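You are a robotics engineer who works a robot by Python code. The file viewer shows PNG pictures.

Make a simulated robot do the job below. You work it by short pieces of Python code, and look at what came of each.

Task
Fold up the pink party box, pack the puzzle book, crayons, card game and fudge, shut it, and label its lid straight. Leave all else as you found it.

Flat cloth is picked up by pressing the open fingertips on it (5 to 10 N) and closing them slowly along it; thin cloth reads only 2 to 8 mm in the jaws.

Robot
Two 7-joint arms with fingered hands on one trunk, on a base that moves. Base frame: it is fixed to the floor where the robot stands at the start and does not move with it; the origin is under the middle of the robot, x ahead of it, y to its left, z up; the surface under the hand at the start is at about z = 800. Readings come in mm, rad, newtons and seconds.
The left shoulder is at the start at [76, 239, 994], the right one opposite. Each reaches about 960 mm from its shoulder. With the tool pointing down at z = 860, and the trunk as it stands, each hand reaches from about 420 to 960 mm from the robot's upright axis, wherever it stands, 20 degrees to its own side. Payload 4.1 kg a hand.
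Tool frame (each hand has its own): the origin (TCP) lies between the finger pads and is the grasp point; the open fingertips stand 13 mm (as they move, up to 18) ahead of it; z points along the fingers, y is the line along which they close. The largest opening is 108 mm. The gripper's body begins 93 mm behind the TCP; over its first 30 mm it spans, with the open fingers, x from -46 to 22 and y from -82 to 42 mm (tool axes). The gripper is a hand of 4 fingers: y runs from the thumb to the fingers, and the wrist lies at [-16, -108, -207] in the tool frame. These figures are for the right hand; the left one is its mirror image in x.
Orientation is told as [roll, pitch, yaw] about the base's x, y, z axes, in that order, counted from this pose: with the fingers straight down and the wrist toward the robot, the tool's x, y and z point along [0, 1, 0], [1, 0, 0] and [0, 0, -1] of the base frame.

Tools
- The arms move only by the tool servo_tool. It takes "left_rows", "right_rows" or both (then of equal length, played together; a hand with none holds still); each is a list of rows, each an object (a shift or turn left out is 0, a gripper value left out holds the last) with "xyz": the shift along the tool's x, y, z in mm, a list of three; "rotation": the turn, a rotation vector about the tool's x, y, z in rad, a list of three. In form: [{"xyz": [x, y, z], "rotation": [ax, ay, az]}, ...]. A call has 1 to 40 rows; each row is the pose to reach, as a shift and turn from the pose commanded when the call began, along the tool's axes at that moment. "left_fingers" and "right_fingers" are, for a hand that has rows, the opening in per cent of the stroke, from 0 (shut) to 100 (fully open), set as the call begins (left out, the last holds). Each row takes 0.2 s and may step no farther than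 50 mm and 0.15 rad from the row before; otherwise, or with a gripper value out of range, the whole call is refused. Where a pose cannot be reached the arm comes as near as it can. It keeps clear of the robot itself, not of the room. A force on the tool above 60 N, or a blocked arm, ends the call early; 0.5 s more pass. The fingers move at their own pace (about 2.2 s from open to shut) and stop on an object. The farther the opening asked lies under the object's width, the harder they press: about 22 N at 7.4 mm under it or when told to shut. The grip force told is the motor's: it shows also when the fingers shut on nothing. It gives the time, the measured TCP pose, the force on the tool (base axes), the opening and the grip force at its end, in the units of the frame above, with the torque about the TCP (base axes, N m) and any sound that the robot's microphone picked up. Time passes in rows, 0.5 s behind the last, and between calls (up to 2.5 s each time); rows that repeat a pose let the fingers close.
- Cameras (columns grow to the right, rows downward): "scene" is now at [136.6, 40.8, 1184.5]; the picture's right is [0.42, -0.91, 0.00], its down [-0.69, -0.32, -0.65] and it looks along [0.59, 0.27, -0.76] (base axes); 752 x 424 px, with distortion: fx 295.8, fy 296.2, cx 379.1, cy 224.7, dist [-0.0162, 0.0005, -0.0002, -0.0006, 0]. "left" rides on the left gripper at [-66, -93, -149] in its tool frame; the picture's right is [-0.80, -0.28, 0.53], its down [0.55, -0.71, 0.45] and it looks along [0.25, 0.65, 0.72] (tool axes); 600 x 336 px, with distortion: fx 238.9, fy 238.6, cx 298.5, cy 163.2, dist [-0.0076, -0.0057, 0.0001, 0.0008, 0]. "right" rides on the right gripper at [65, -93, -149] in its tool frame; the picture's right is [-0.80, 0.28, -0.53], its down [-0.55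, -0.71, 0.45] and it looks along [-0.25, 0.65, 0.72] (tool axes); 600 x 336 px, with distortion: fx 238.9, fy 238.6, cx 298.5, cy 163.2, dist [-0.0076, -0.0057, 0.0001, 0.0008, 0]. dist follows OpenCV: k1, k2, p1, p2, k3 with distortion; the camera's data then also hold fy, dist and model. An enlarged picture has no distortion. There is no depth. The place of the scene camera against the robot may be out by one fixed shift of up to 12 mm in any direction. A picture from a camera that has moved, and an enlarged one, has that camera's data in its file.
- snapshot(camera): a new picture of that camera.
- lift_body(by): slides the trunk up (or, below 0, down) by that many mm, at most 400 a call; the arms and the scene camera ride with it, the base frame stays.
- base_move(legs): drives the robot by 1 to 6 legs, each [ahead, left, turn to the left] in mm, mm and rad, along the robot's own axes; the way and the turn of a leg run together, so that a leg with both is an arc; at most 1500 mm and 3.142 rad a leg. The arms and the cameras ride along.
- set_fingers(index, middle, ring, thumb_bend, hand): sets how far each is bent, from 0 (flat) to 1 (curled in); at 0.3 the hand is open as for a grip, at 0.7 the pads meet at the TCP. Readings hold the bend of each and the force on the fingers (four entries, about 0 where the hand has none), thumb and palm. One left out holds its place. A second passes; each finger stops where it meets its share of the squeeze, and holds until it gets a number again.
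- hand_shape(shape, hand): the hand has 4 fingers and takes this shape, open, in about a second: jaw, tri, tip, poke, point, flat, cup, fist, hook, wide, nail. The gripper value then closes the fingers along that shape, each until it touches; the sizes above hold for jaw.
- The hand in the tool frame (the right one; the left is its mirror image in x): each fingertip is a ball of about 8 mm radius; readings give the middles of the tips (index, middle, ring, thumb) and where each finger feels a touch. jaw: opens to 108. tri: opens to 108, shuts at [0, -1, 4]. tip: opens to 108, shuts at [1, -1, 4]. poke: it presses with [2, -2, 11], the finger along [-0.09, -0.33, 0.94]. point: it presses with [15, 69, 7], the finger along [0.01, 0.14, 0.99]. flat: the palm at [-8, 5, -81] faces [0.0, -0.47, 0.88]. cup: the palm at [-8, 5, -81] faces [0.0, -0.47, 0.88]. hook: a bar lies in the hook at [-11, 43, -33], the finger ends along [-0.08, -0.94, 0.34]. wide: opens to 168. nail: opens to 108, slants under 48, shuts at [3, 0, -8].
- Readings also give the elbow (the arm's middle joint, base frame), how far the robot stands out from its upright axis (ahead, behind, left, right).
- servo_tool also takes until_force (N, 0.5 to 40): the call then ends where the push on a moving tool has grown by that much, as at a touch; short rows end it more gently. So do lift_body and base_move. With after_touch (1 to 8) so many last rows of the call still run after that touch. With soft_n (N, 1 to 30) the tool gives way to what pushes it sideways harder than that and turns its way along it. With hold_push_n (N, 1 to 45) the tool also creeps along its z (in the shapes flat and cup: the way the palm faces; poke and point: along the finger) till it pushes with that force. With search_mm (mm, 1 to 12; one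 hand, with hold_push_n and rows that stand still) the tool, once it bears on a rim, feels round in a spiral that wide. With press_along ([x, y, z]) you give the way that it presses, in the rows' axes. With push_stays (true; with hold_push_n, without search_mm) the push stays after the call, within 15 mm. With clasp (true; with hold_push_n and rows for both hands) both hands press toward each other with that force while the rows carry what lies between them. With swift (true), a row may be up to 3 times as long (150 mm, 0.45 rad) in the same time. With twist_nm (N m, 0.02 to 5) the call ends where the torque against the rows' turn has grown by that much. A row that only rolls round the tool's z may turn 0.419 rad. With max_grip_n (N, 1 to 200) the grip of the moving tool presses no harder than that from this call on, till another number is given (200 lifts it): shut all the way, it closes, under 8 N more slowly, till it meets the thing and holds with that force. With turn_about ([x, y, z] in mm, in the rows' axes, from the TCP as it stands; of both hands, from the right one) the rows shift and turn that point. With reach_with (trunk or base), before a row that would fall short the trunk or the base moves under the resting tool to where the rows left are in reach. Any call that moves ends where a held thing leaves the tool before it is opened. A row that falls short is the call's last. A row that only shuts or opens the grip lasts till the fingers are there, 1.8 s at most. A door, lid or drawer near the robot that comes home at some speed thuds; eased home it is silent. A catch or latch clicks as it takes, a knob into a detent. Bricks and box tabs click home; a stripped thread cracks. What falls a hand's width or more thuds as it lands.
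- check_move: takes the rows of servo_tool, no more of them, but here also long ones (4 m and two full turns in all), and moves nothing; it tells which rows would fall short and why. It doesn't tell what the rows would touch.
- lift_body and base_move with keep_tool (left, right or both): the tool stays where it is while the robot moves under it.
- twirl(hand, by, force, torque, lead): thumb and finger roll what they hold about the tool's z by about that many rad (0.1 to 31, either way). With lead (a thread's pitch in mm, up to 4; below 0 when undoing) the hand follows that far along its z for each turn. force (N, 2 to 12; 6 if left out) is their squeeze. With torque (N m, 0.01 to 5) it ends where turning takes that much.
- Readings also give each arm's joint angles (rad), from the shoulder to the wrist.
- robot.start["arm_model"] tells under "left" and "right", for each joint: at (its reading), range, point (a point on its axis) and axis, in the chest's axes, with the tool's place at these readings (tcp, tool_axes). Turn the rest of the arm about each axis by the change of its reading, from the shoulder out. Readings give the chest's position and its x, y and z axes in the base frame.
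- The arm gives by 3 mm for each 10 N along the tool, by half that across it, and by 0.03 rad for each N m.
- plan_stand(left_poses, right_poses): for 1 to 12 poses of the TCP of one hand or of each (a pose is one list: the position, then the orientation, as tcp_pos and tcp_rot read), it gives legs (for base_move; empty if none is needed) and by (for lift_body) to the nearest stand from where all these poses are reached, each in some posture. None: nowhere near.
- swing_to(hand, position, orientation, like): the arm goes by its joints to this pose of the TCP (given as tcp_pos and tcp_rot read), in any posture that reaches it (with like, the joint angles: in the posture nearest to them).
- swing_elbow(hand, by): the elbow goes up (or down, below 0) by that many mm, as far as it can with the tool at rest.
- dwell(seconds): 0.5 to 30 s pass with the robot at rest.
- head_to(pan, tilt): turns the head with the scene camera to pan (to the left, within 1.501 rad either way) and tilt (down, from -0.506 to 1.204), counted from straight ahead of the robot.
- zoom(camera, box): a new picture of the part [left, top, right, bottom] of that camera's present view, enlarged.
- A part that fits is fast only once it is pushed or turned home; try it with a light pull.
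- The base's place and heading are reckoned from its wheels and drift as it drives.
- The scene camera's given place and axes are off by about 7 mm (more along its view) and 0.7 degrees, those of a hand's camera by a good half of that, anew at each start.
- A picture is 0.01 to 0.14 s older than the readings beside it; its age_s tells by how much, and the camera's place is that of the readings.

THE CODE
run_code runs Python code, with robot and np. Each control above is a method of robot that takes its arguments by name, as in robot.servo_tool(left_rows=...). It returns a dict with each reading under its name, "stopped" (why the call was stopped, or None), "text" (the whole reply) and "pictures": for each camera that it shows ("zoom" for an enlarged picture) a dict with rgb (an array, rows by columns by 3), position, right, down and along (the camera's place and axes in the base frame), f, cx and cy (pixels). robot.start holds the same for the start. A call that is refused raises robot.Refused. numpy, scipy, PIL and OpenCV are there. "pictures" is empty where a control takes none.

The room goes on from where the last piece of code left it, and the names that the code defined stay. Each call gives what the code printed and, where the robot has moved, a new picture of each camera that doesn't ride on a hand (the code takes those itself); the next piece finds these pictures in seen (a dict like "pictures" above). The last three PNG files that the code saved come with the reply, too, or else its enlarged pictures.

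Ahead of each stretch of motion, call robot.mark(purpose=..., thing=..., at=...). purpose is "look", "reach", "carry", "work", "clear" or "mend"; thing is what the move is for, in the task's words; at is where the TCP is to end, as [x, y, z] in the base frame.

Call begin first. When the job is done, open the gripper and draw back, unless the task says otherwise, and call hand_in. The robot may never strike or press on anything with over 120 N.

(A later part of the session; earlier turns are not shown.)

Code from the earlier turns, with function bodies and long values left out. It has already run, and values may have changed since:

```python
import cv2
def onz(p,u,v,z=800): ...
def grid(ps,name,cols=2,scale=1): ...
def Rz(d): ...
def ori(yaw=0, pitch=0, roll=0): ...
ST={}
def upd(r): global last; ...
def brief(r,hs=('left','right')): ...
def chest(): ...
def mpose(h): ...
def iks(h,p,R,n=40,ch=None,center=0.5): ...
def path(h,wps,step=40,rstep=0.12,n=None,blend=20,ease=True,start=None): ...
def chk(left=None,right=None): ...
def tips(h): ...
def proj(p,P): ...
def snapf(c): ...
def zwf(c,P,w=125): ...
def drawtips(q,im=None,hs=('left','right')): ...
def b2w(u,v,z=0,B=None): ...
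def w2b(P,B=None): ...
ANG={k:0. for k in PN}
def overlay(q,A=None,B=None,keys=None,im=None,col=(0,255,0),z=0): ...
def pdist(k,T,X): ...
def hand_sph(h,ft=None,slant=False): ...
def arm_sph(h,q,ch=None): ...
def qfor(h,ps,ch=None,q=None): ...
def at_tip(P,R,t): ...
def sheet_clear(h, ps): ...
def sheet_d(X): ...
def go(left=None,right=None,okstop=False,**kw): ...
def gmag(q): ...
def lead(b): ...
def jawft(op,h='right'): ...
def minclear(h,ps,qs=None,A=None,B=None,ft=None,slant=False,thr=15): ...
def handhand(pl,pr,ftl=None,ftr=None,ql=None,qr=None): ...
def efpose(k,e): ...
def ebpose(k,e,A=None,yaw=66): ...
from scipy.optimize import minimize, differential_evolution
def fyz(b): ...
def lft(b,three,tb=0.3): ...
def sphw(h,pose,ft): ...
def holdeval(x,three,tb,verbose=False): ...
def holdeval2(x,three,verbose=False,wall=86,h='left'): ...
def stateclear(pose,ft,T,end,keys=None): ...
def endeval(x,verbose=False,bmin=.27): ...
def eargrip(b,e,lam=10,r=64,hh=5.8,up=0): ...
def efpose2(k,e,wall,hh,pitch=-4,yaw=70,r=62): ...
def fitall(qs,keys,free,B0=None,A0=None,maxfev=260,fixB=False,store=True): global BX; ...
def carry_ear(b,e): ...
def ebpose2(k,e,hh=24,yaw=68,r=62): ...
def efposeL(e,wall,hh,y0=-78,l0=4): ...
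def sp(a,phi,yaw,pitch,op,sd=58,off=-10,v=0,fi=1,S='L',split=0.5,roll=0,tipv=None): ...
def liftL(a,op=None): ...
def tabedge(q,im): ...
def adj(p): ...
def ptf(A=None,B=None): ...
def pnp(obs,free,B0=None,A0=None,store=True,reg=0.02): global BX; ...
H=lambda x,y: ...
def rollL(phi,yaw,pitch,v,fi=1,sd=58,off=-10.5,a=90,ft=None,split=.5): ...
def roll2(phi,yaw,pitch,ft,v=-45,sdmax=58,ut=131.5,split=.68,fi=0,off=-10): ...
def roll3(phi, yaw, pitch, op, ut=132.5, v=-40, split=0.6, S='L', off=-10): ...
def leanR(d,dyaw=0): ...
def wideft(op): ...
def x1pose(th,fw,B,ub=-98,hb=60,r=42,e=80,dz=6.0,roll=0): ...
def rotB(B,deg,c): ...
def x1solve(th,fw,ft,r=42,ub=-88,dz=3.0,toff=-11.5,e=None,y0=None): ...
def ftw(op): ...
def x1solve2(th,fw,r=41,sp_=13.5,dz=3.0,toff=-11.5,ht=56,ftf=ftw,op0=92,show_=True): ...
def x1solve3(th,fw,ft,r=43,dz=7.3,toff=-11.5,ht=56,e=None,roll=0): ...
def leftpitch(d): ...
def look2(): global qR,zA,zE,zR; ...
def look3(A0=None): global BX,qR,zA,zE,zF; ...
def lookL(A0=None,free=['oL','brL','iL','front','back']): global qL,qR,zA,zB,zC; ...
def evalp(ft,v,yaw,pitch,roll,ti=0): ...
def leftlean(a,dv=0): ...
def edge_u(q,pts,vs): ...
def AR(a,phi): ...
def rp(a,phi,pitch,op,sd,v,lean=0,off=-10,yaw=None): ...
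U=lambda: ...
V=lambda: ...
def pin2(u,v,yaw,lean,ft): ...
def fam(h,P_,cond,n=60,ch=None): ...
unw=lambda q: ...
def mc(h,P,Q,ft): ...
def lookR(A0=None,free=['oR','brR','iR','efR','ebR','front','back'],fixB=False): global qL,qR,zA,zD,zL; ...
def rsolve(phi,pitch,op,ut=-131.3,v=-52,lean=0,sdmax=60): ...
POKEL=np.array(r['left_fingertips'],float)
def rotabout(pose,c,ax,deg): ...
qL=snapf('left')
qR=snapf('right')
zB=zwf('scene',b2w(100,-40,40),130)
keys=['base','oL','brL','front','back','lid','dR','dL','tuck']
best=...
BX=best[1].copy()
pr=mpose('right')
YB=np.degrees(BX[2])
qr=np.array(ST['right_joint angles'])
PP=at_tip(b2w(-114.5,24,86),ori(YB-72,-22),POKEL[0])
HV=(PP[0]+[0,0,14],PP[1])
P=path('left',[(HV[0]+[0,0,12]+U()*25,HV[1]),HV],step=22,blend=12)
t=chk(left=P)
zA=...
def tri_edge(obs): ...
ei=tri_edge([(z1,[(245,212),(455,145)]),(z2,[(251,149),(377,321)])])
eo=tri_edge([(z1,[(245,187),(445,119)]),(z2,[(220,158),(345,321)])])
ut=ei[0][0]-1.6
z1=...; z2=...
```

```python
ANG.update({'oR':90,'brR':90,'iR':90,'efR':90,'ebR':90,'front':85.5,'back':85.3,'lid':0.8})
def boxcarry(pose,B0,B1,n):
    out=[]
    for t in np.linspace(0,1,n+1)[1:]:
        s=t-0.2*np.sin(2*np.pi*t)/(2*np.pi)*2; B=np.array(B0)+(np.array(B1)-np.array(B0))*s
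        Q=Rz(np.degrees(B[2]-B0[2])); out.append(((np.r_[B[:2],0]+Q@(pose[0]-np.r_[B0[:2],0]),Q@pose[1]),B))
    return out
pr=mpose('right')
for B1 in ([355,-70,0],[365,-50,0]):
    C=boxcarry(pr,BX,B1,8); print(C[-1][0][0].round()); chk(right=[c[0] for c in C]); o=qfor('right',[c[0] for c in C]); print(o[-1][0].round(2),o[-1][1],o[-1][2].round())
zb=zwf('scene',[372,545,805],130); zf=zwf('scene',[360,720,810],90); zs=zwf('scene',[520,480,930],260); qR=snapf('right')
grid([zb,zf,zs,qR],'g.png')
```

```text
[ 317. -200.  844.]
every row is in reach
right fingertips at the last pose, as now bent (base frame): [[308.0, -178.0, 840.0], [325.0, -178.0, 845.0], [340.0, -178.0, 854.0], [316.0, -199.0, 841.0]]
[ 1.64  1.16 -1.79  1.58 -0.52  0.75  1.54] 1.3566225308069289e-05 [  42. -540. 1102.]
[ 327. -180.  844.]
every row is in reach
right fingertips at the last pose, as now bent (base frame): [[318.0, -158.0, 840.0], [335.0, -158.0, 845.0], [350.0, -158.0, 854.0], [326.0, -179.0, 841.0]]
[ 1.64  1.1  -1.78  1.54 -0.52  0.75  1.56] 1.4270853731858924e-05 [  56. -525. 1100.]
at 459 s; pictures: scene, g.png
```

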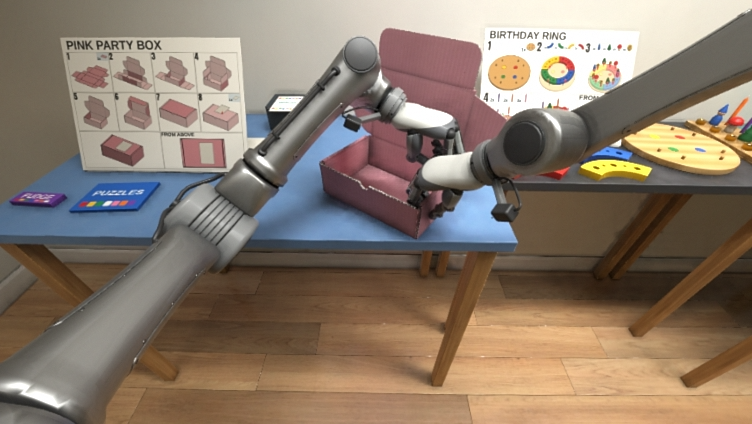

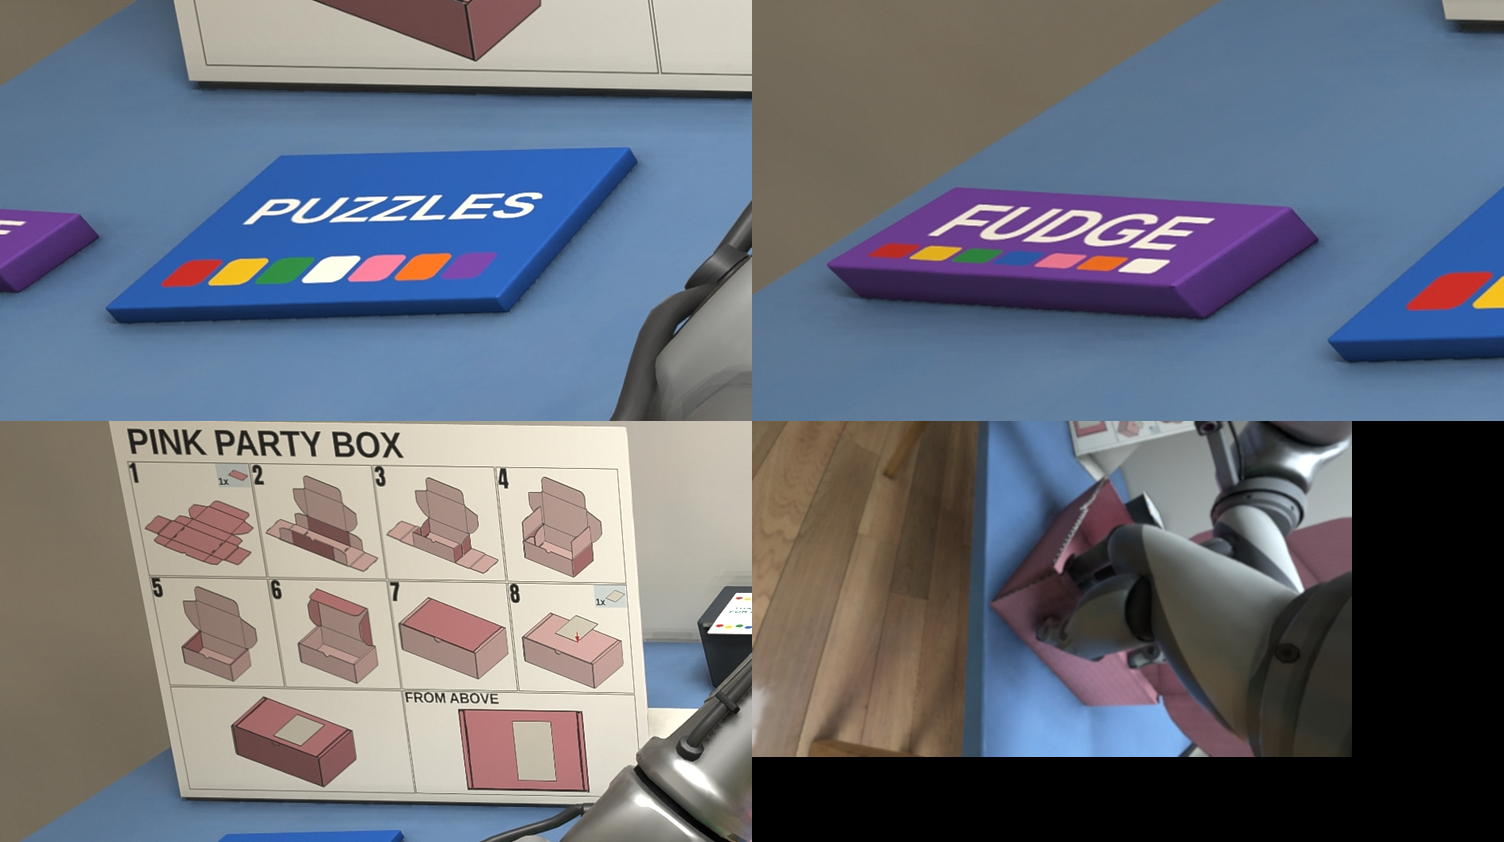

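```python
def boxmeas(q,top,bot,ix,z0=800.3):
    best=None
    for t in np.arange(4,30,.1):
        Tp=np.array([onz(q,x,y,z0+t) for x,y in top]); Bt=np.array([onz(q,x,y,z0) for x,y in bot])
        e=np.abs(Tp[ix,:2]-Bt[:,:2]).mean()
        if best is None or e<best[0]: best=(e,t,Tp)
    e,t,Tp=best; c=Tp.mean(0); a=(Tp[0]-Tp[1]+Tp[3]-Tp[2])/2; b=(Tp[3]-Tp[0]+Tp[2]-Tp[1])/2
    yaw=np.degrees(np.arctan2(a[1],a[0]))-90; yaw2=np.degrees(np.arctan2(b[1],b[0]))
    print('centre',c.round(1),'L',np.linalg.norm(a).round(1),'W',np.linalg.norm(b).round(1),'t',round(t,1),'yaw',round(yaw,1),round(yaw2,1),'err',round(e,1)); return c,np.linalg.norm(a),np.linalg.norm(b),t,yaw
BOOK=boxmeas(zb,[(106,310),(499,297),(631,147),(281,156)],[(119,324),(508,312),(638,163)],[0,1,2])
FUD=boxmeas(zf,[(75,265),(421,288),(539,207),(201,186)],[(110,297),(452,319),(567,240)],[0,1,2])
for yw,pt in((BOOK[4],0),(BOOK[4],-5)):
    G=(np.r_[BOOK[0][:2],814],ori(yw,pt)); P=path('left',[(np.array([300,-60,1000.]),ori(-80,-15)),(np.array([270,250,1000.]),ori(-30,-10)),(G[0]+[-20,-20,90],G[1]),G],n=16); o=qfor('left',P)
    print(o[-1][0].round(2),o[-1][1],round(min(k[3] for k in o),2),o[-1][2].round()); chk(left=P)
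```

```text
centre [361.2 534.7 807.1] L 139.2 W 100.2 t 6.8 yaw 3.4 3.5 err 0.5
centre [347.2 701.1 811.3] L 100.3 W 36.3 t 11.0 yaw -5.2 -2.5 err 0.3
[ 0.62  1.25 -0.3   1.52  1.15 -1.24  0.3 ] 9.800203108579002e-05 0.34 [-77. 527. 924.]
every row is in reach
left fingertips at the last pose, as now bent (base frame): [[364.0, 533.0, 804.0], [358.0, 545.0, 859.0], [353.0, 561.0, 868.0], [360.0, 529.0, 852.0]]
[ 0.54  1.25 -0.24  1.58  1.1  -1.16  0.33] 8.892563723391945e-05 0.34 [-94. 532. 912.]
every row is in reach
left fingertips at the last pose, as now bent (base frame): [[364.0, 533.0, 804.0], [354.0, 544.0, 859.0], [348.0, 561.0, 867.0], [356.0, 528.0, 852.0]]
at 459 s; pictures: scene
```

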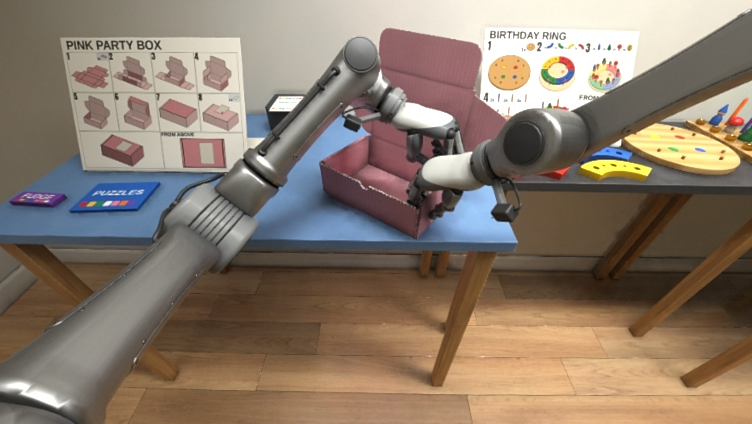

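```python
pl=mpose('left'); pr=mpose('right'); B1=np.array([356,-62,0.])
GB=(np.r_[BOOK[0][:2],814]-ori(BOOK[4],1)@[4,0,0],ori(BOOK[4],1)); HB=(GB[0]+[-8,-5,75],GB[1])
PLq=path('left',[(pl[0]+[0,0,42],pl[1]),(np.array([300,-70,975.]),ori(-90,-18)),(np.array([270,120,985.]),ori(-55,-12)),(np.array([300,400,950.]),ori(-10,-3)),HB],step=44,rstep=0.13,blend=30)
C=boxcarry(pr,BX,B1,10); n=len(PLq); k0=7
PRq=[pr]*k0+[c[0] for c in C]; Bs=[BX]*k0+[c[1] for c in C]; PRq+=[PRq[-1]]*(n-len(PRq)); Bs+=[Bs[-1]]*(n-len(Bs)); print(n,len(PRq))
oL_=qfor('left',PLq); oR_=qfor('right',PRq)
print(min(handhand(a,b,None,None,x[0],y[0]) for a,b,x,y in zip(PLq,PRq,oL_,oR_)),sheet_clear('left',PLq))
c=minclear('left',PLq[1:],qs=[k[0] for k in oL_[1:]],B=Bs[1:],thr=40); c2=minclear('left',PLq[1:-3],qs=[k[0] for k in oL_[1:-3]],B=Bs[4:],thr=40)
t=chk(left=PLq,right=PRq)
if 'every row' in t and c[0][0]>8 and c2[0][0]>8:
    robot.mark(purpose="reach",thing="puzzle book (right hand squares the box meanwhile)",at=GB[0].round().tolist())
    r=go(left=PLq,right=PRq,okstop=True)
    r=upd(robot.hand_shape(shape='jaw',hand='left')); print(ST['left_fingertips'])
    BX=B1.copy(); zA=zwf('scene',b2w(0,10,80),300); qR=snapf('right'); qL=snapf('left'); zb2=zwf('scene',BOOK[0],140)
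    fitall([zA,qR],['base','oL','brL','oR','front','back','lid','dR','dL','tuck'],['front','back','lid'],maxfev=600)
    grid([overlay(zA,z=1.5),drawtips(zb2,zb2['rgb'].copy(),['left']),qL,overlay(qR,z=1.5)],'g.png')
```

```text
22 22
(14.7, 'index_tip', 'ring') 122.14959837111792
   left []
   left []
every row is in reach
left fingertips at the last pose, as now bent (base frame): [[356.0, 524.0, 879.0], [352.0, 535.0, 935.0], [347.0, 551.0, 943.0], [354.0, 519.0, 927.0]]
right fingertips at the last pose, as now bent (base frame): [[309.0, -170.0, 840.0], [326.0, -170.0, 845.0], [341.0, -170.0, 854.0], [317.0, -191.0, 841.0]]
Traceback (most recent call last):
  File "code187", line 10, in <module>
    if 'every row' in t and c[0][0]>8 and c2[0][0]>8:
                            ~^^^
IndexError: list index out of range
at 459 s; pictures: scene
```

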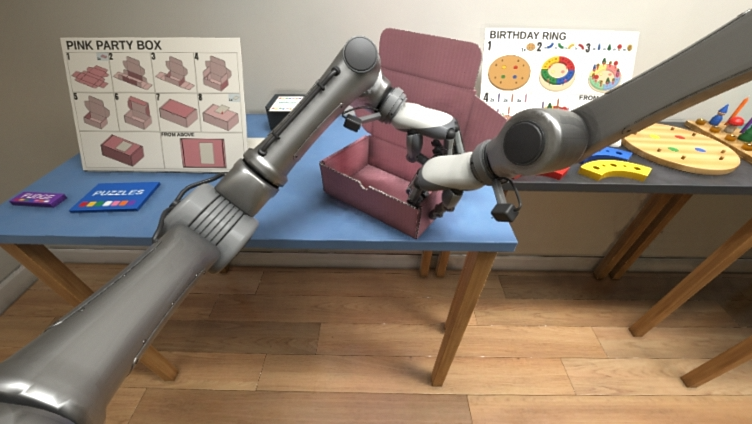

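```python
PLq=path('left',[(pl[0]+[6,6,62],pl[1]),(np.array([305,-60,1000.]),ori(-90,-18)),(np.array([270,120,995.]),ori(-55,-12)),(np.array([300,400,960.]),ori(-10,-3)),(HB[0]+[0,0,8],HB[1])],step=44,rstep=0.13,blend=30)
n=len(PLq); PRq=[pr]*k0+[c[0] for c in C]; Bs=[BX]*k0+[c[1] for c in C]; PRq+=[PRq[-1]]*(n-len(PRq)); Bs+=[Bs[-1]]*(n-len(Bs))
oL_=qfor('left',PLq); oR_=qfor('right',PRq)
hh=min(handhand(a,b,None,None,x[0],y[0]) for a,b,x,y in zip(PLq,PRq,oL_,oR_)); print(hh)
c=minclear('left',PLq[1:],qs=[k[0] for k in oL_[1:]],B=Bs[1:],thr=12)
t=chk(left=PLq,right=PRq)
if 'every row' in t and not c and hh[0]>18:
    robot.mark(purpose="reach",thing="puzzle book",at=GB[0].round().tolist())
    r=go(left=PLq,right=PRq,okstop=True)
    r=upd(robot.hand_shape(shape='jaw',hand='left')); print(ST['left_fingertips'])
    BX=B1.copy(); zA=zwf('scene',b2w(0,10,80),300); qR=snapf('right'); qL=snapf('left'); zb2=zwf('scene',BOOK[0],140)
    fitall([zA,qR],['base','oL','brL','oR','front','back','lid','dR','dL','tuck'],['front','back','lid'],maxfev=600)
    grid([overlay(zA,z=1.5),drawtips(zb2,zb2['rgb'].copy(),['left']),qL,overlay(qR,z=1.5)],'g.png')
```

```text
(23.6, 'index_tip', 'palm')
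   left []
every row is in reach
left fingertips at the last pose, as now bent (base frame): [[356.0, 524.0, 887.0], [352.0, 535.0, 943.0], [347.0, 551.0, 951.0], [354.0, 519.0, 935.0]]
right fingertips at the last pose, as now bent (base frame): [[309.0, -170.0, 840.0], [326.0, -170.0, 845.0], [341.0, -170.0, 854.0], [317.0, -191.0, 841.0]]
t=464.5 stopped=None
 left: p=[353.8 525.8 893.6] rpy=[0.5 1.3 3.4] F=[0.5, -0.3, -0.2] M=[0.04, 0.03, -0.03] w=0.0 g=0.1 ff=[0.0, 0.1, 0.1, 0.1, 0.1, 0.0]
 right: p=[ 319.7 -192.3  843.5] rpy=[-16.   -4.8  98.2] F=[0.0, -0.8, -0.5] M=[-0.03, -0.02, -0.01] w=12.6 g=15.1 ff=[6.1, 3.2, 1.3, 0.0, 10.8, 0.0]
  >right_touch: [[9.8, 18.6, 3.8], [-7.4, 16.3, 1.9], [-25.8, 13.6, -2.1], [1.3, 7.2, 2.4]]
[[-7.1, 55.3, 6.6], [9.4, 59.2, 5.0], [27.3, 56.2, 1.5], [6.3, -58.3, 2.1]]
B [362.51 -65.49] -3.02 {'front': 85.8, 'back': 80.4, 'lid': 7.5} gain 1.607
at 465 s; pictures: scene, g.png
```

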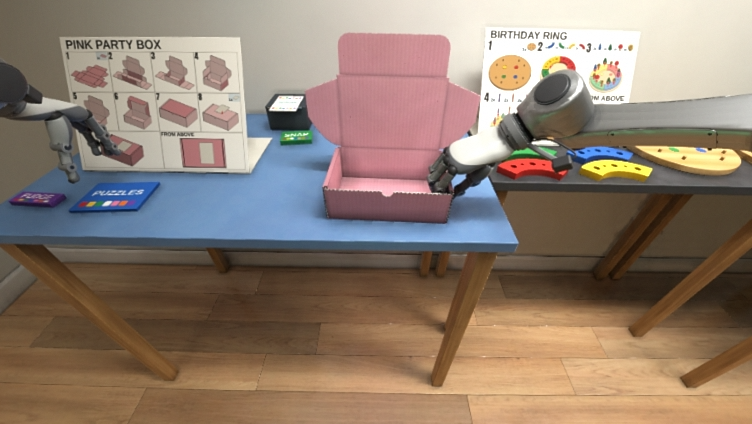

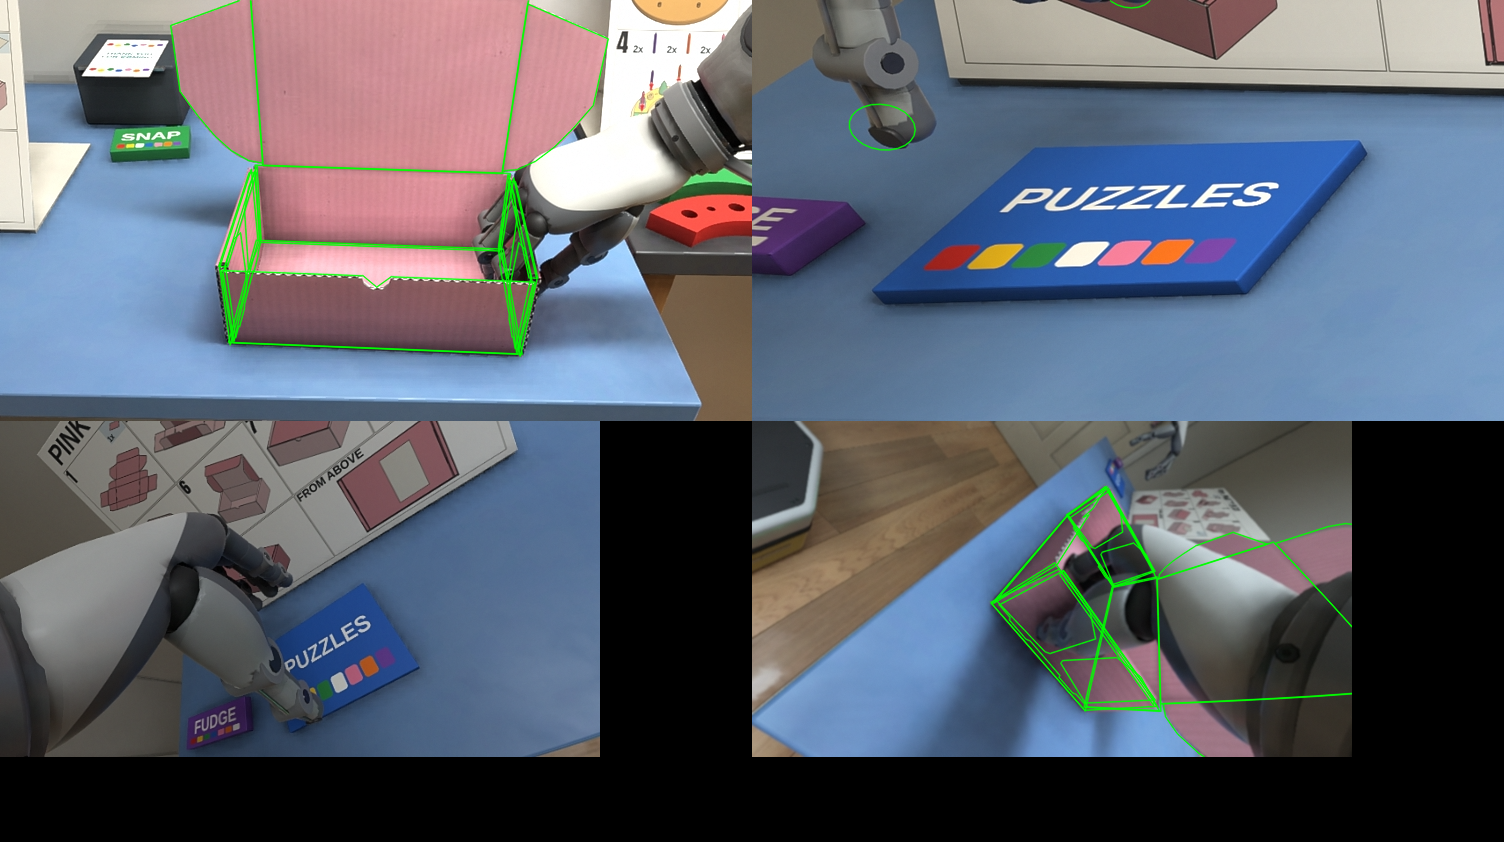

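```python
z1=zwf('left',BOOK[0]+[0,-20,0],210); z2=zwf('left',[347,701,811],110)
def rect(c,L,W,yaw,z): return np.array([np.r_[c[:2],z]+Rz(yaw)@[sx*W/2,sy*L/2,0] for sx,sy in((-1,1),(-1,-1),(1,-1),(1,1))])
def drawrect(q,c,L,W,t,yaw,im=None,z0=800.3):
    im=q['rgb'].copy() if im is None else im
    for z in(z0,z0+t):
        uv=proj(q,rect(c,L,W,yaw,z)); cv2.polylines(im,[(uv*16).astype(np.int32)],True,(0,255,0),1,cv2.LINE_AA,4)
    return im
def fitrect(qs,c,L,W,t,yaw,z0=800.3,free=(0,1,2)):
    x0=np.array([c[0],c[1],yaw,L,W,t],float); sc=np.array([2,2,1,2,2,1.])
    def sco(x):
        tot=0; Tp=rect(x[:2],x[3],x[4],x[2],z0+x[5]); Bt=rect(x[:2],x[3],x[4],x[2],z0)
        for q in qs:
            gx,gy=gmag(q); H,W_=gx.shape[:2]; o=np.array(q['position'])
            for i in range(4):
                a,b=Tp[i],Tp[(i+1)%4]; nrm=(a+b)/2-Tp.mean(0); E=[(a,b)]+([(Bt[i],Bt[(i+1)%4])] if nrm@(o-(a+b)/2)>0 else [])
                for a,b in E:
                    uv=proj(q,a+(b-a)*np.linspace(.05,.95,30)[:,None]); ok=(uv[:,0]>1)&(uv[:,0]<W_-2)&(uv[:,1]>1)&(uv[:,1]<H-2)
                    if ok.sum()<2: continue
                    uv=uv[ok]; d=uv[-1]-uv[0]; d/=np.linalg.norm(d)+1e-9; m=uv.astype(np.float32)[None]
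                    g=cv2.remap(gx,m[...,0],m[...,1],cv2.INTER_LINEAR)[0]*(-d[1])+cv2.remap(gy,m[...,0],m[...,1],cv2.INTER_LINEAR)[0]*d[0]; tot+=np.minimum(np.linalg.norm(g,axis=1),150).sum()
        return tot
    fr=list(free); best=None
    def un(y): x=x0.copy(); x[fr]+=y*sc[fr]; return x
    for dx in(-2,0,2):
        for dy in(-2,0,2):
            y0=np.zeros(len(fr)); y0[:2]=dx,dy
            s=minimize(lambda y:-sco(un(y)),y0,method='Nelder-Mead',options=dict(initial_simplex=np.vstack([y0,y0+np.eye(len(fr))]),xatol=.05,fatol=5,maxfev=250))
            if best is None or s.fun<best.fun: best=s
    x=un(best.x); print('rect',x.round(1)); return np.r_[x[:2],z0+x[5]],x[3],x[4],x[5],x[2]
BK=fitrect([z1],*BOOK)
grid([z1,drawrect(z1,*BK),z2,drawrect(z2,*FUD)],'g.png',scale=1.3)
```

```text
rect [360.3 535.7   3.2 139.2 100.2   6.8]
at 465 s; pictures: g.png
```

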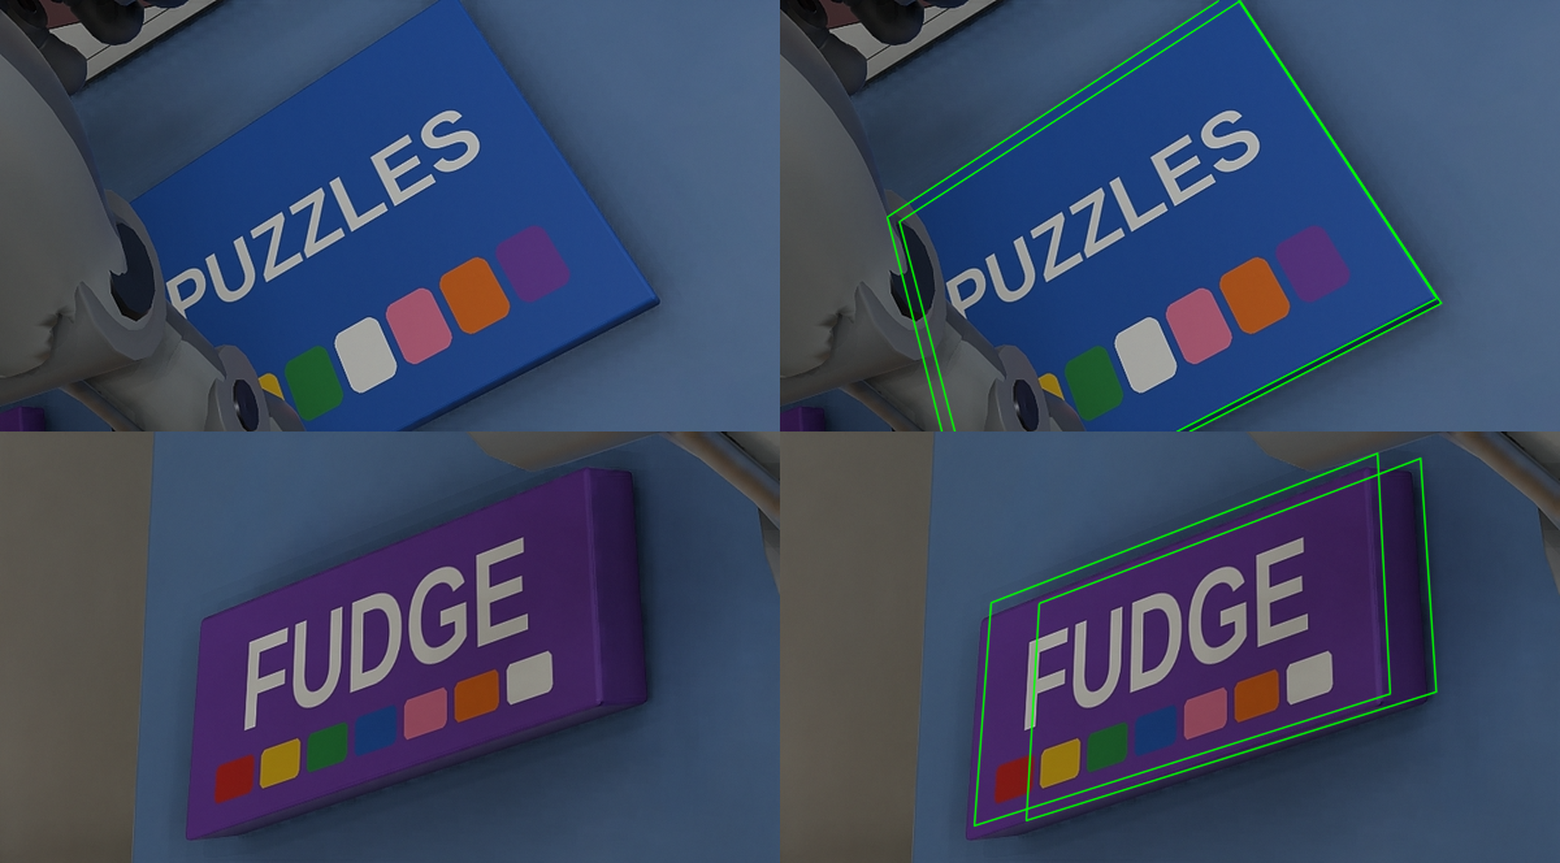

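```python
Rg=ori(BK[4],-0.7); cg=np.r_[BK[0][:2]+[-0.4,0],0]-Rg@[4,0.3,0]
robot.mark(purpose="reach",thing="puzzle book",at=[round(cg[0]),round(cg[1]),813])
r=go(left=path('left',[(np.r_[cg[:2],850],Rg),(np.r_[cg[:2],824],Rg)],step=20,blend=10),lf=100,quiet=True)
print(mpose('left')[0],cg,ST['left_fingertips'])
r=go(left=[(np.r_[cg[:2],z],Rg) for z in(820,817,814.5,812.5,810.5,808.5)],until_force=2.5)
print(tips('left').round(1))
z1=zwf('left',tips('left')[3],90); z2=zwf('scene',tips('left')[3],50); z3=zwf('scene',tips('left')[1],50); z4=zwf('left',tips('left')[0],90)
grid([z2,z3,z1,z4],'g.png')
```

```text
[361.2 531.2 823.1] [359.81 531.64  -0.  ] [[-8.0, 55.7, 4.8], [10.1, 61.5, 4.2], [26.7, 62.1, -0.1], [6.7, -60.9, 2.0]]
t=468.7 stopped=stopped in row 6 (left hand): the force on the tool changed by as much as was asked; the commanded pose now lies on the row's line, as far along as the tool got
 left: p=[360.  531.6 811.3] rpy=[ 0.2 -1.   3.3] F=[0.9, -0.3, 2.2] M=[0.02, -0.07, 0.01] w=105.1 g=0.1 ff=[0.0, 1.5, 0.0, 0.1, 0.2, 0.0]
  >left_touch: [-, [11.5, 66.0, 12.4], -, -]
  >right_touch: [[9.8, 18.0, 2.7], [-8.4, 14.9, 2.4], [-26.0, 13.4, -2.0], [2.1, 6.9, 1.7]]
[[422.3 526.7 808.4]
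 [420.9 545.3 808.2]
 [420.4 561.9 812.6]
 [298.9 534.8 808.3]]
at 469 s; pictures: scene, g.png
```

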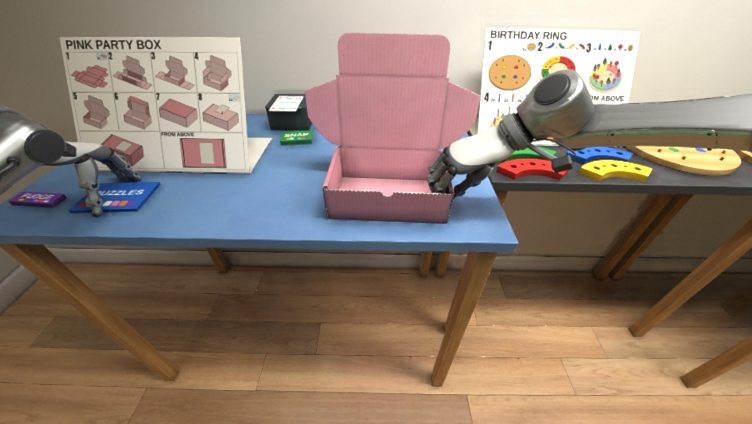

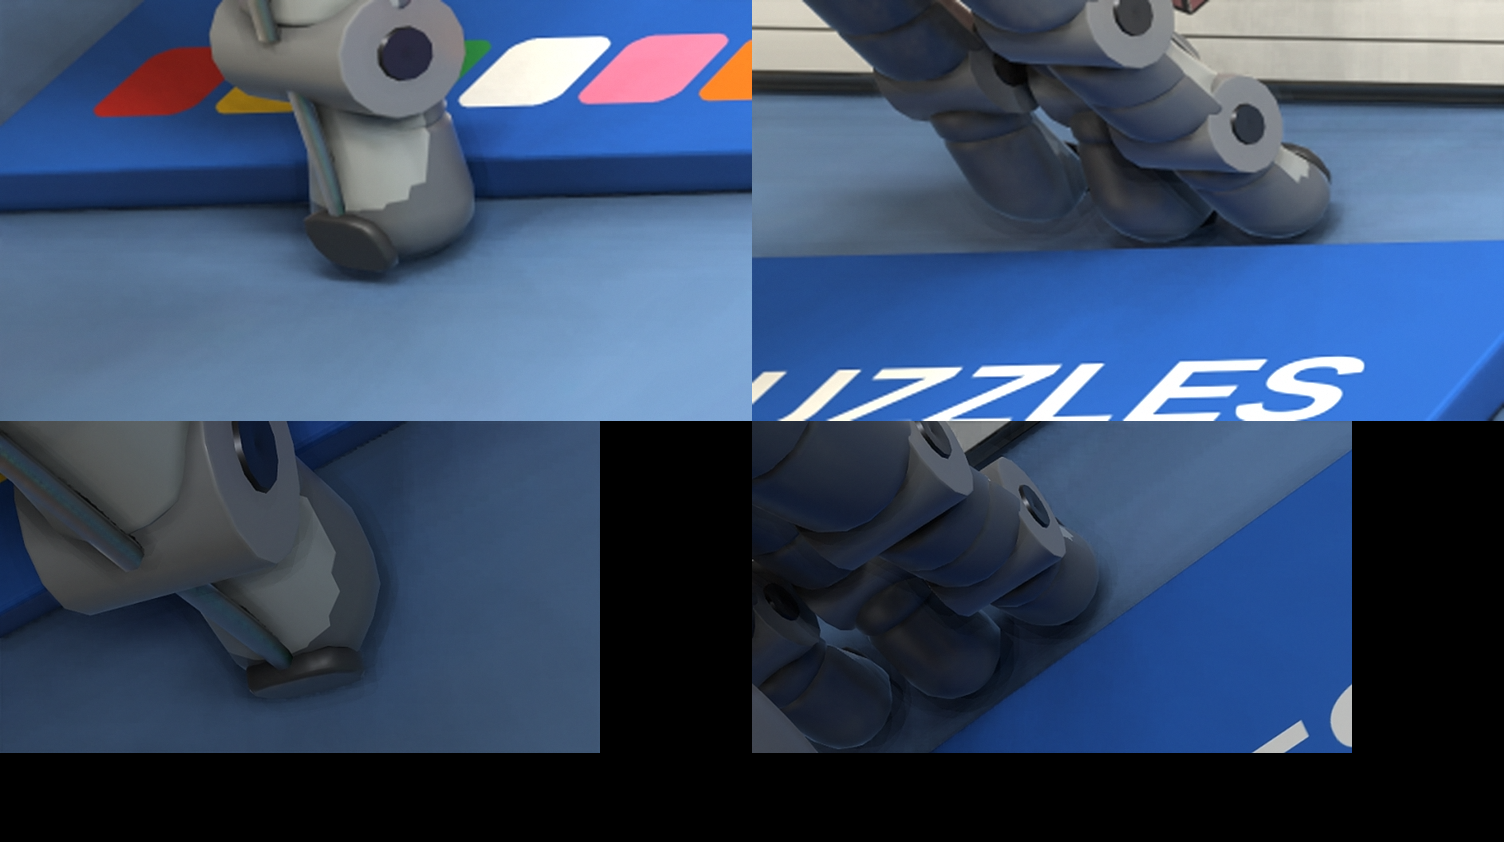

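```python
p,R_=mpose('left')
robot.mark(purpose="work",thing="puzzle book (grip)",at=p.round().tolist())
r=go(left=[(p,R_)]*7,lf=0,hold_push_n=3,max_grip_n=18,okstop=True)
print(tips('left').round(1),ST['left_fingertips'])
z2=zwf('scene',tips('left')[3],50); z3=zwf('scene',tips('left')[1],50)
grid([z2,z3],'g.png')
```

```text
t=470.6 stopped=None
 left: p=[359.9 530.9 812.5] rpy=[ 0.2 -1.   3.3] F=[-0.3, -0.4, 2.6] M=[0.08, -0.08, 0.02] w=98.2 g=18.2 ff=[7.6, 6.1, 2.6, 0.1, 17.1, 0.0]
  >left_mean force: [0.08, 0.1, 2.96]
  >left_touch: [[-8.0, 50.0, 5.0], [10.1, 50.2, 5.0], [27.5, 50.6, 5.2], [6.3, -51.0, 2.4]]
  >right_mean force: [0.08, 0.02, 0.07]
  >right_touch: [[10.1, 17.6, 3.7], [-8.3, 14.9, 1.7], [-24.7, 13.2, -0.9], [2.5, 7.1, 3.0]]
[[415.  526.8 808.4]
 [413.9 543.9 810.1]
 [411.6 561.  813.3]
 [303.6 534.3 807.9]] [[-7.3, 54.7, 5.1], [9.8, 54.6, 3.4], [27.0, 53.4, 0.3], [6.6, -56.1, 3.6]]
at 471 s; pictures: scene, g.png
```

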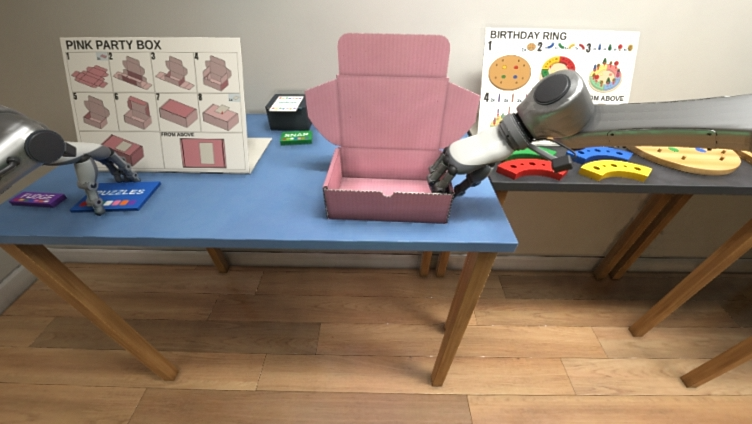

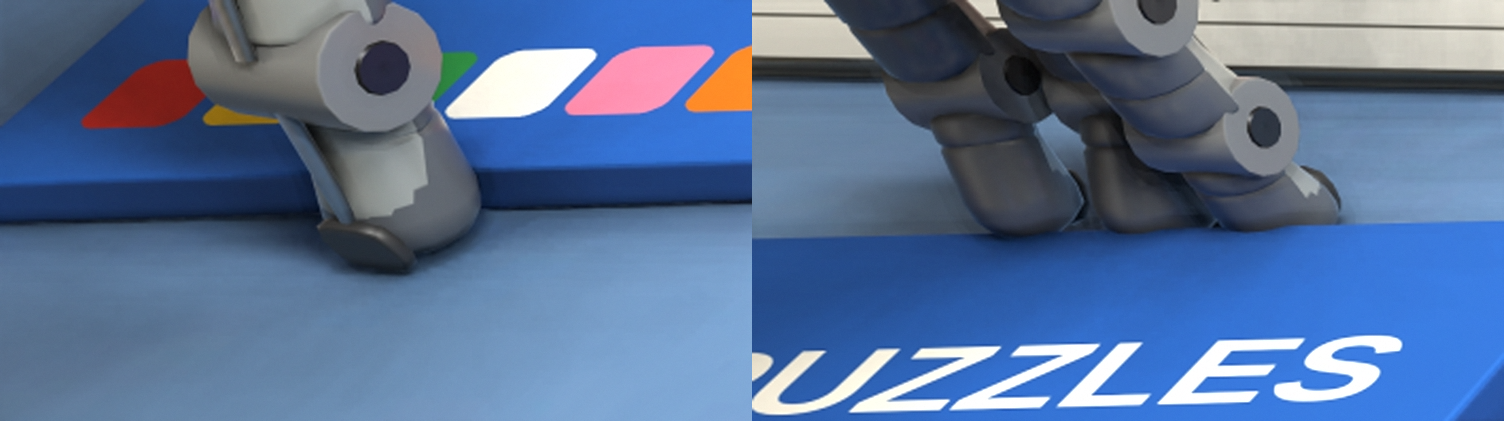

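```python
p,R_=mpose('left')
robot.mark(purpose="carry",thing="puzzle book",at=[358,-65,817])
r=go(left=[(p+[-0.1*z,-0.2*z*(z>10),z],R_) for z in(3,8,15,24,34)],okstop=True,minc=-9)
print(ST['left_fingertips'])
z2=zwf('scene',mpose('left')[0],150); z3=zwf('left',mpose('left')[0],330)
zA=zwf('scene',b2w(0,10,80),300); zB=zwf('scene',b2w(0,0,40),190); qR=snapf('right')
fitall([zA,zB,qR],['base','oL','brL','iL','oR','front','back','lid','dR','dL','tuck'],['front','back','lid','tuck'],A0={'back':85,'lid':1},maxfev=900)
grid([z2,z3,overlay(zA,z=1.5),overlay(zB,z=1.5)],'g.png')
```

```text
t=472.2 stopped=stopped in row 5 (left hand): the held thing left the tool; the commanded pose is now the measured one
 left: p=[359.8 527.4 834.9] rpy=[ 0.1 -0.9  3.3] F=[-0.3, 0.3, -0.6] M=[-0.05, 0.01, 0.0] w=57.1 g=0.0 ff=[0.0, 0.0, 0.0, 0.0, 0.1, 0.0]
  >right_touch: [[9.7, 17.4, 2.4], [-8.5, 15.4, 1.5], [-24.4, 13.5, -0.7], [2.1, 7.6, 3.7]]
[[-8.9, 49.3, 4.1], [10.7, 39.9, 4.3], [26.6, 45.4, -0.2], [2.2, -24.9, 3.1]]
B [362.18 -65.66] -2.79 {'front': 85.7, 'back': 84.8, 'lid': 1.2, 'tuck': 0.4} gain 1.015
at 474 s; pictures: scene, g.png
```

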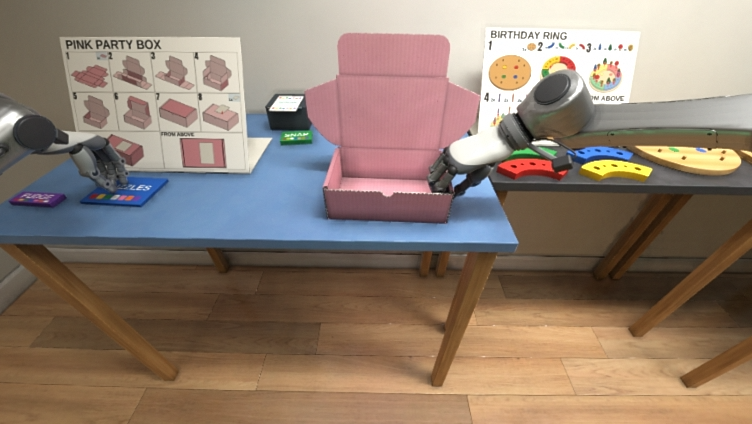

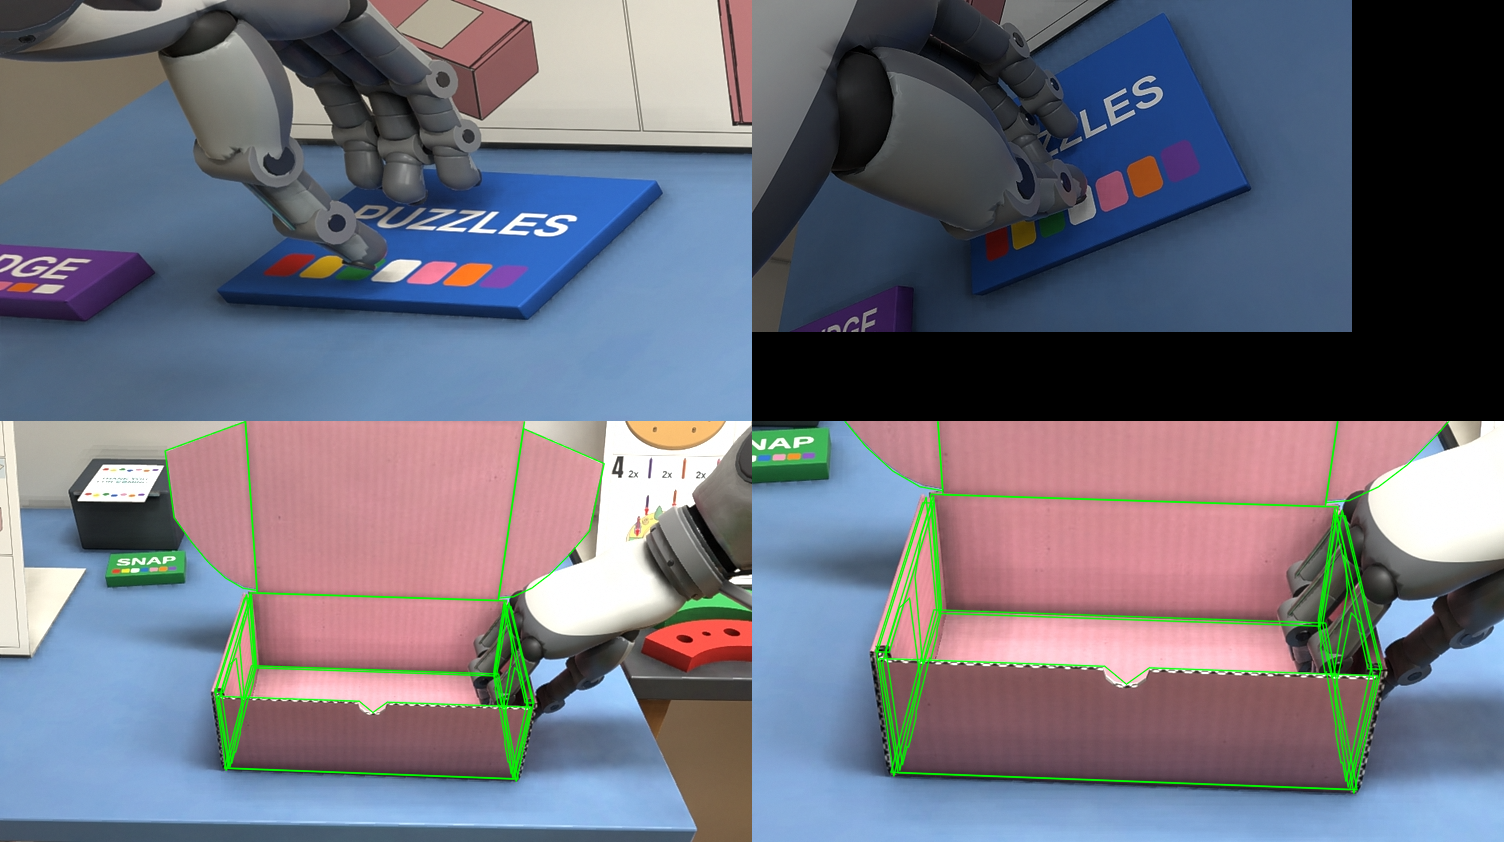

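```python
z3=zwf('left',[378,515,808],260); z2=zwf('scene',[378,525,808],150)
BK=fitrect([z3,z2],np.array([376,525,808]),139.5,99.5,8,-10); grid([drawrect(z3,*BK),drawrect(z2,*BK)],'g.png')
c0,cR=chest()
def sheetc(h,P_,q,ch,ft=None):
    S=[(P_[0]+P_[1]@a,r) for a,r,n in hand_sph(h,ft)]+[(a,r) for a,r,n in arm_sph(h,q,ch)]
    X=np.array([s[0] for s in S]); r=np.array([s[1] for s in S]); return (sheet_d(X)-r).min()
T=ptf(); FL=jawft(80,'left')
def boxc(h,P_,q,ch,keys=('lid','tuck','dL','dR')):
    a=arm_sph(h,q,ch); X=np.array([s[0] for s in a]); r=np.array([s[1] for s in a]); return min((pdist(k,T,X)-r).min() for k in keys)
tg={'book':([376,525,806],ori(-100)),'bookin':([360,-66,812],ori(-93)),'cray':([745,505,815],ori(0,15)),'in0':([360,-25,825],ori(-3)),'card':([645,192,815],ori(7)),'fudge':([345,702,812],ori(-4))}
for bx,by,lf in((-40,200,300),(0,200,380),(0,300,380),(30,250,420)):
    ch=(np.array([bx+4,by+2,989.+lf]),np.eye(3)); print(bx,by,lf)
    for k,(p,R) in tg.items():
        P_=(np.array(p,float),R); s=[(q,e,m,sheetc('left',P_,q,ch,FL),boxc('left',P_,q,ch)) for q,e,m in iks('left',*P_,n=14,ch=ch,center=.3) if -1.5<q[4]+q[6]<4.5]
        s.sort(key=lambda x:-min(x[2]*100,x[3],x[4]))
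        print('   ',k,[(q.round(1).tolist(),round(m,2),round(a),round(b)) for q,e,m,a,b in s[:1]])
```

```text
rect [381.  528.7  -4.5 139.5  99.5   8. ]
-40 200 300
    book [([0.3, 1.1, -0.7, 1.6, -1.3, 1.1, 1.5], 0.87, 57, 478)]
    bookin [([0.5, -0.1, -1.1, 1.5, 0.6, -1.2, -0.3], 0.22, 196, 32)]
    cray [([1.4, 0.6, -2.2, 0.9, 1.9, -0.5, 0.6], 0.38, -36, 366)]
    in0 [([0.4, -0.2, -1.3, 1.5, -0.3, -1.7, 1.4], 0.15, 250, 160)]
    card [([0.9, 0.3, -1.4, 1.4, 0.3, -1.3, 1.6], 0.69, -9, 38)]
    fudge [([0.5, 1.6, -1.7, 1.8, -0.9, -0.3, 2.6], 0.41, 55, 612)]
0 200 380
    book [([0.2, 1.0, -0.8, 1.5, -1.4, 1.0, 1.3], 0.97, 57, 478)]
    bookin [([0.4, -0.2, -1.2, 1.4, 0.5, -1.1, -0.4], 0.21, 208, 32)]
    cray [([1.3, 0.5, -2.4, 0.9, 1.9, -0.2, 0.8], 0.13, -33, 368)]
    in0 [([0.1, -0.3, -1.0, 1.6, 2.5, 1.4, -2.2], 0.09, 260, 121)]
    card [([0.5, -0.0, -0.7, 1.2, -0.3, -1.2, 1.1], 0.34, -9, 14)]
    fudge [([-0.4, 0.4, 0.5, 1.7, -2.2, 1.0, 2.4], 0.58, 55, 586)]
0 300 380
    book [([0.2, 0.8, -0.7, 1.6, -1.6, 1.1, 1.6], 0.9, 57, 478)]
    bookin [([0.7, -0.3, -1.4, 1.0, 0.7, -0.8, -0.2], 0.03, 199, 32)]
    cray [([0.9, -0.1, 0.6, 0.6, -0.4, -1.0, -0.0], 0.24, -40, 298)]
    in0 []
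    card [([0.7, -0.2, -0.9, 0.9, -0.2, -1.1, 1.3], 0.22, -9, 24)]
    fudge [([0.6, 1.4, -2.0, 1.9, -0.8, -0.7, 2.4], 0.49, 55, 612)]
30 250 420
    book [([0.5, 1.1, -1.6, 1.5, -0.9, 0.5, 1.2], 0.94, 57, 478)]
    bookin [([0.4, -0.3, -1.3, 1.2, 0.5, -0.9, -0.3], 0.1, 208, 32)]
    cray [([0.8, -0.1, 0.6, 0.7, -0.3, -1.0, -0.1], 0.28, -36, 286)]
    in0 [([0.1, -0.4, -1.1, 1.3, 2.5, 1.4, -2.0], 0.0, 260, 115)]
    card [([0.5, -0.1, -0.8, 1.0, -0.4, -1.1, 1.2], 0.24, -9, 18)]
    fudge [([-0.5, 0.2, 0.5, 1.7, -2.2, 0.9, 2.3], 0.6, 55, 604)]
at 474 s; pictures: g.png
```

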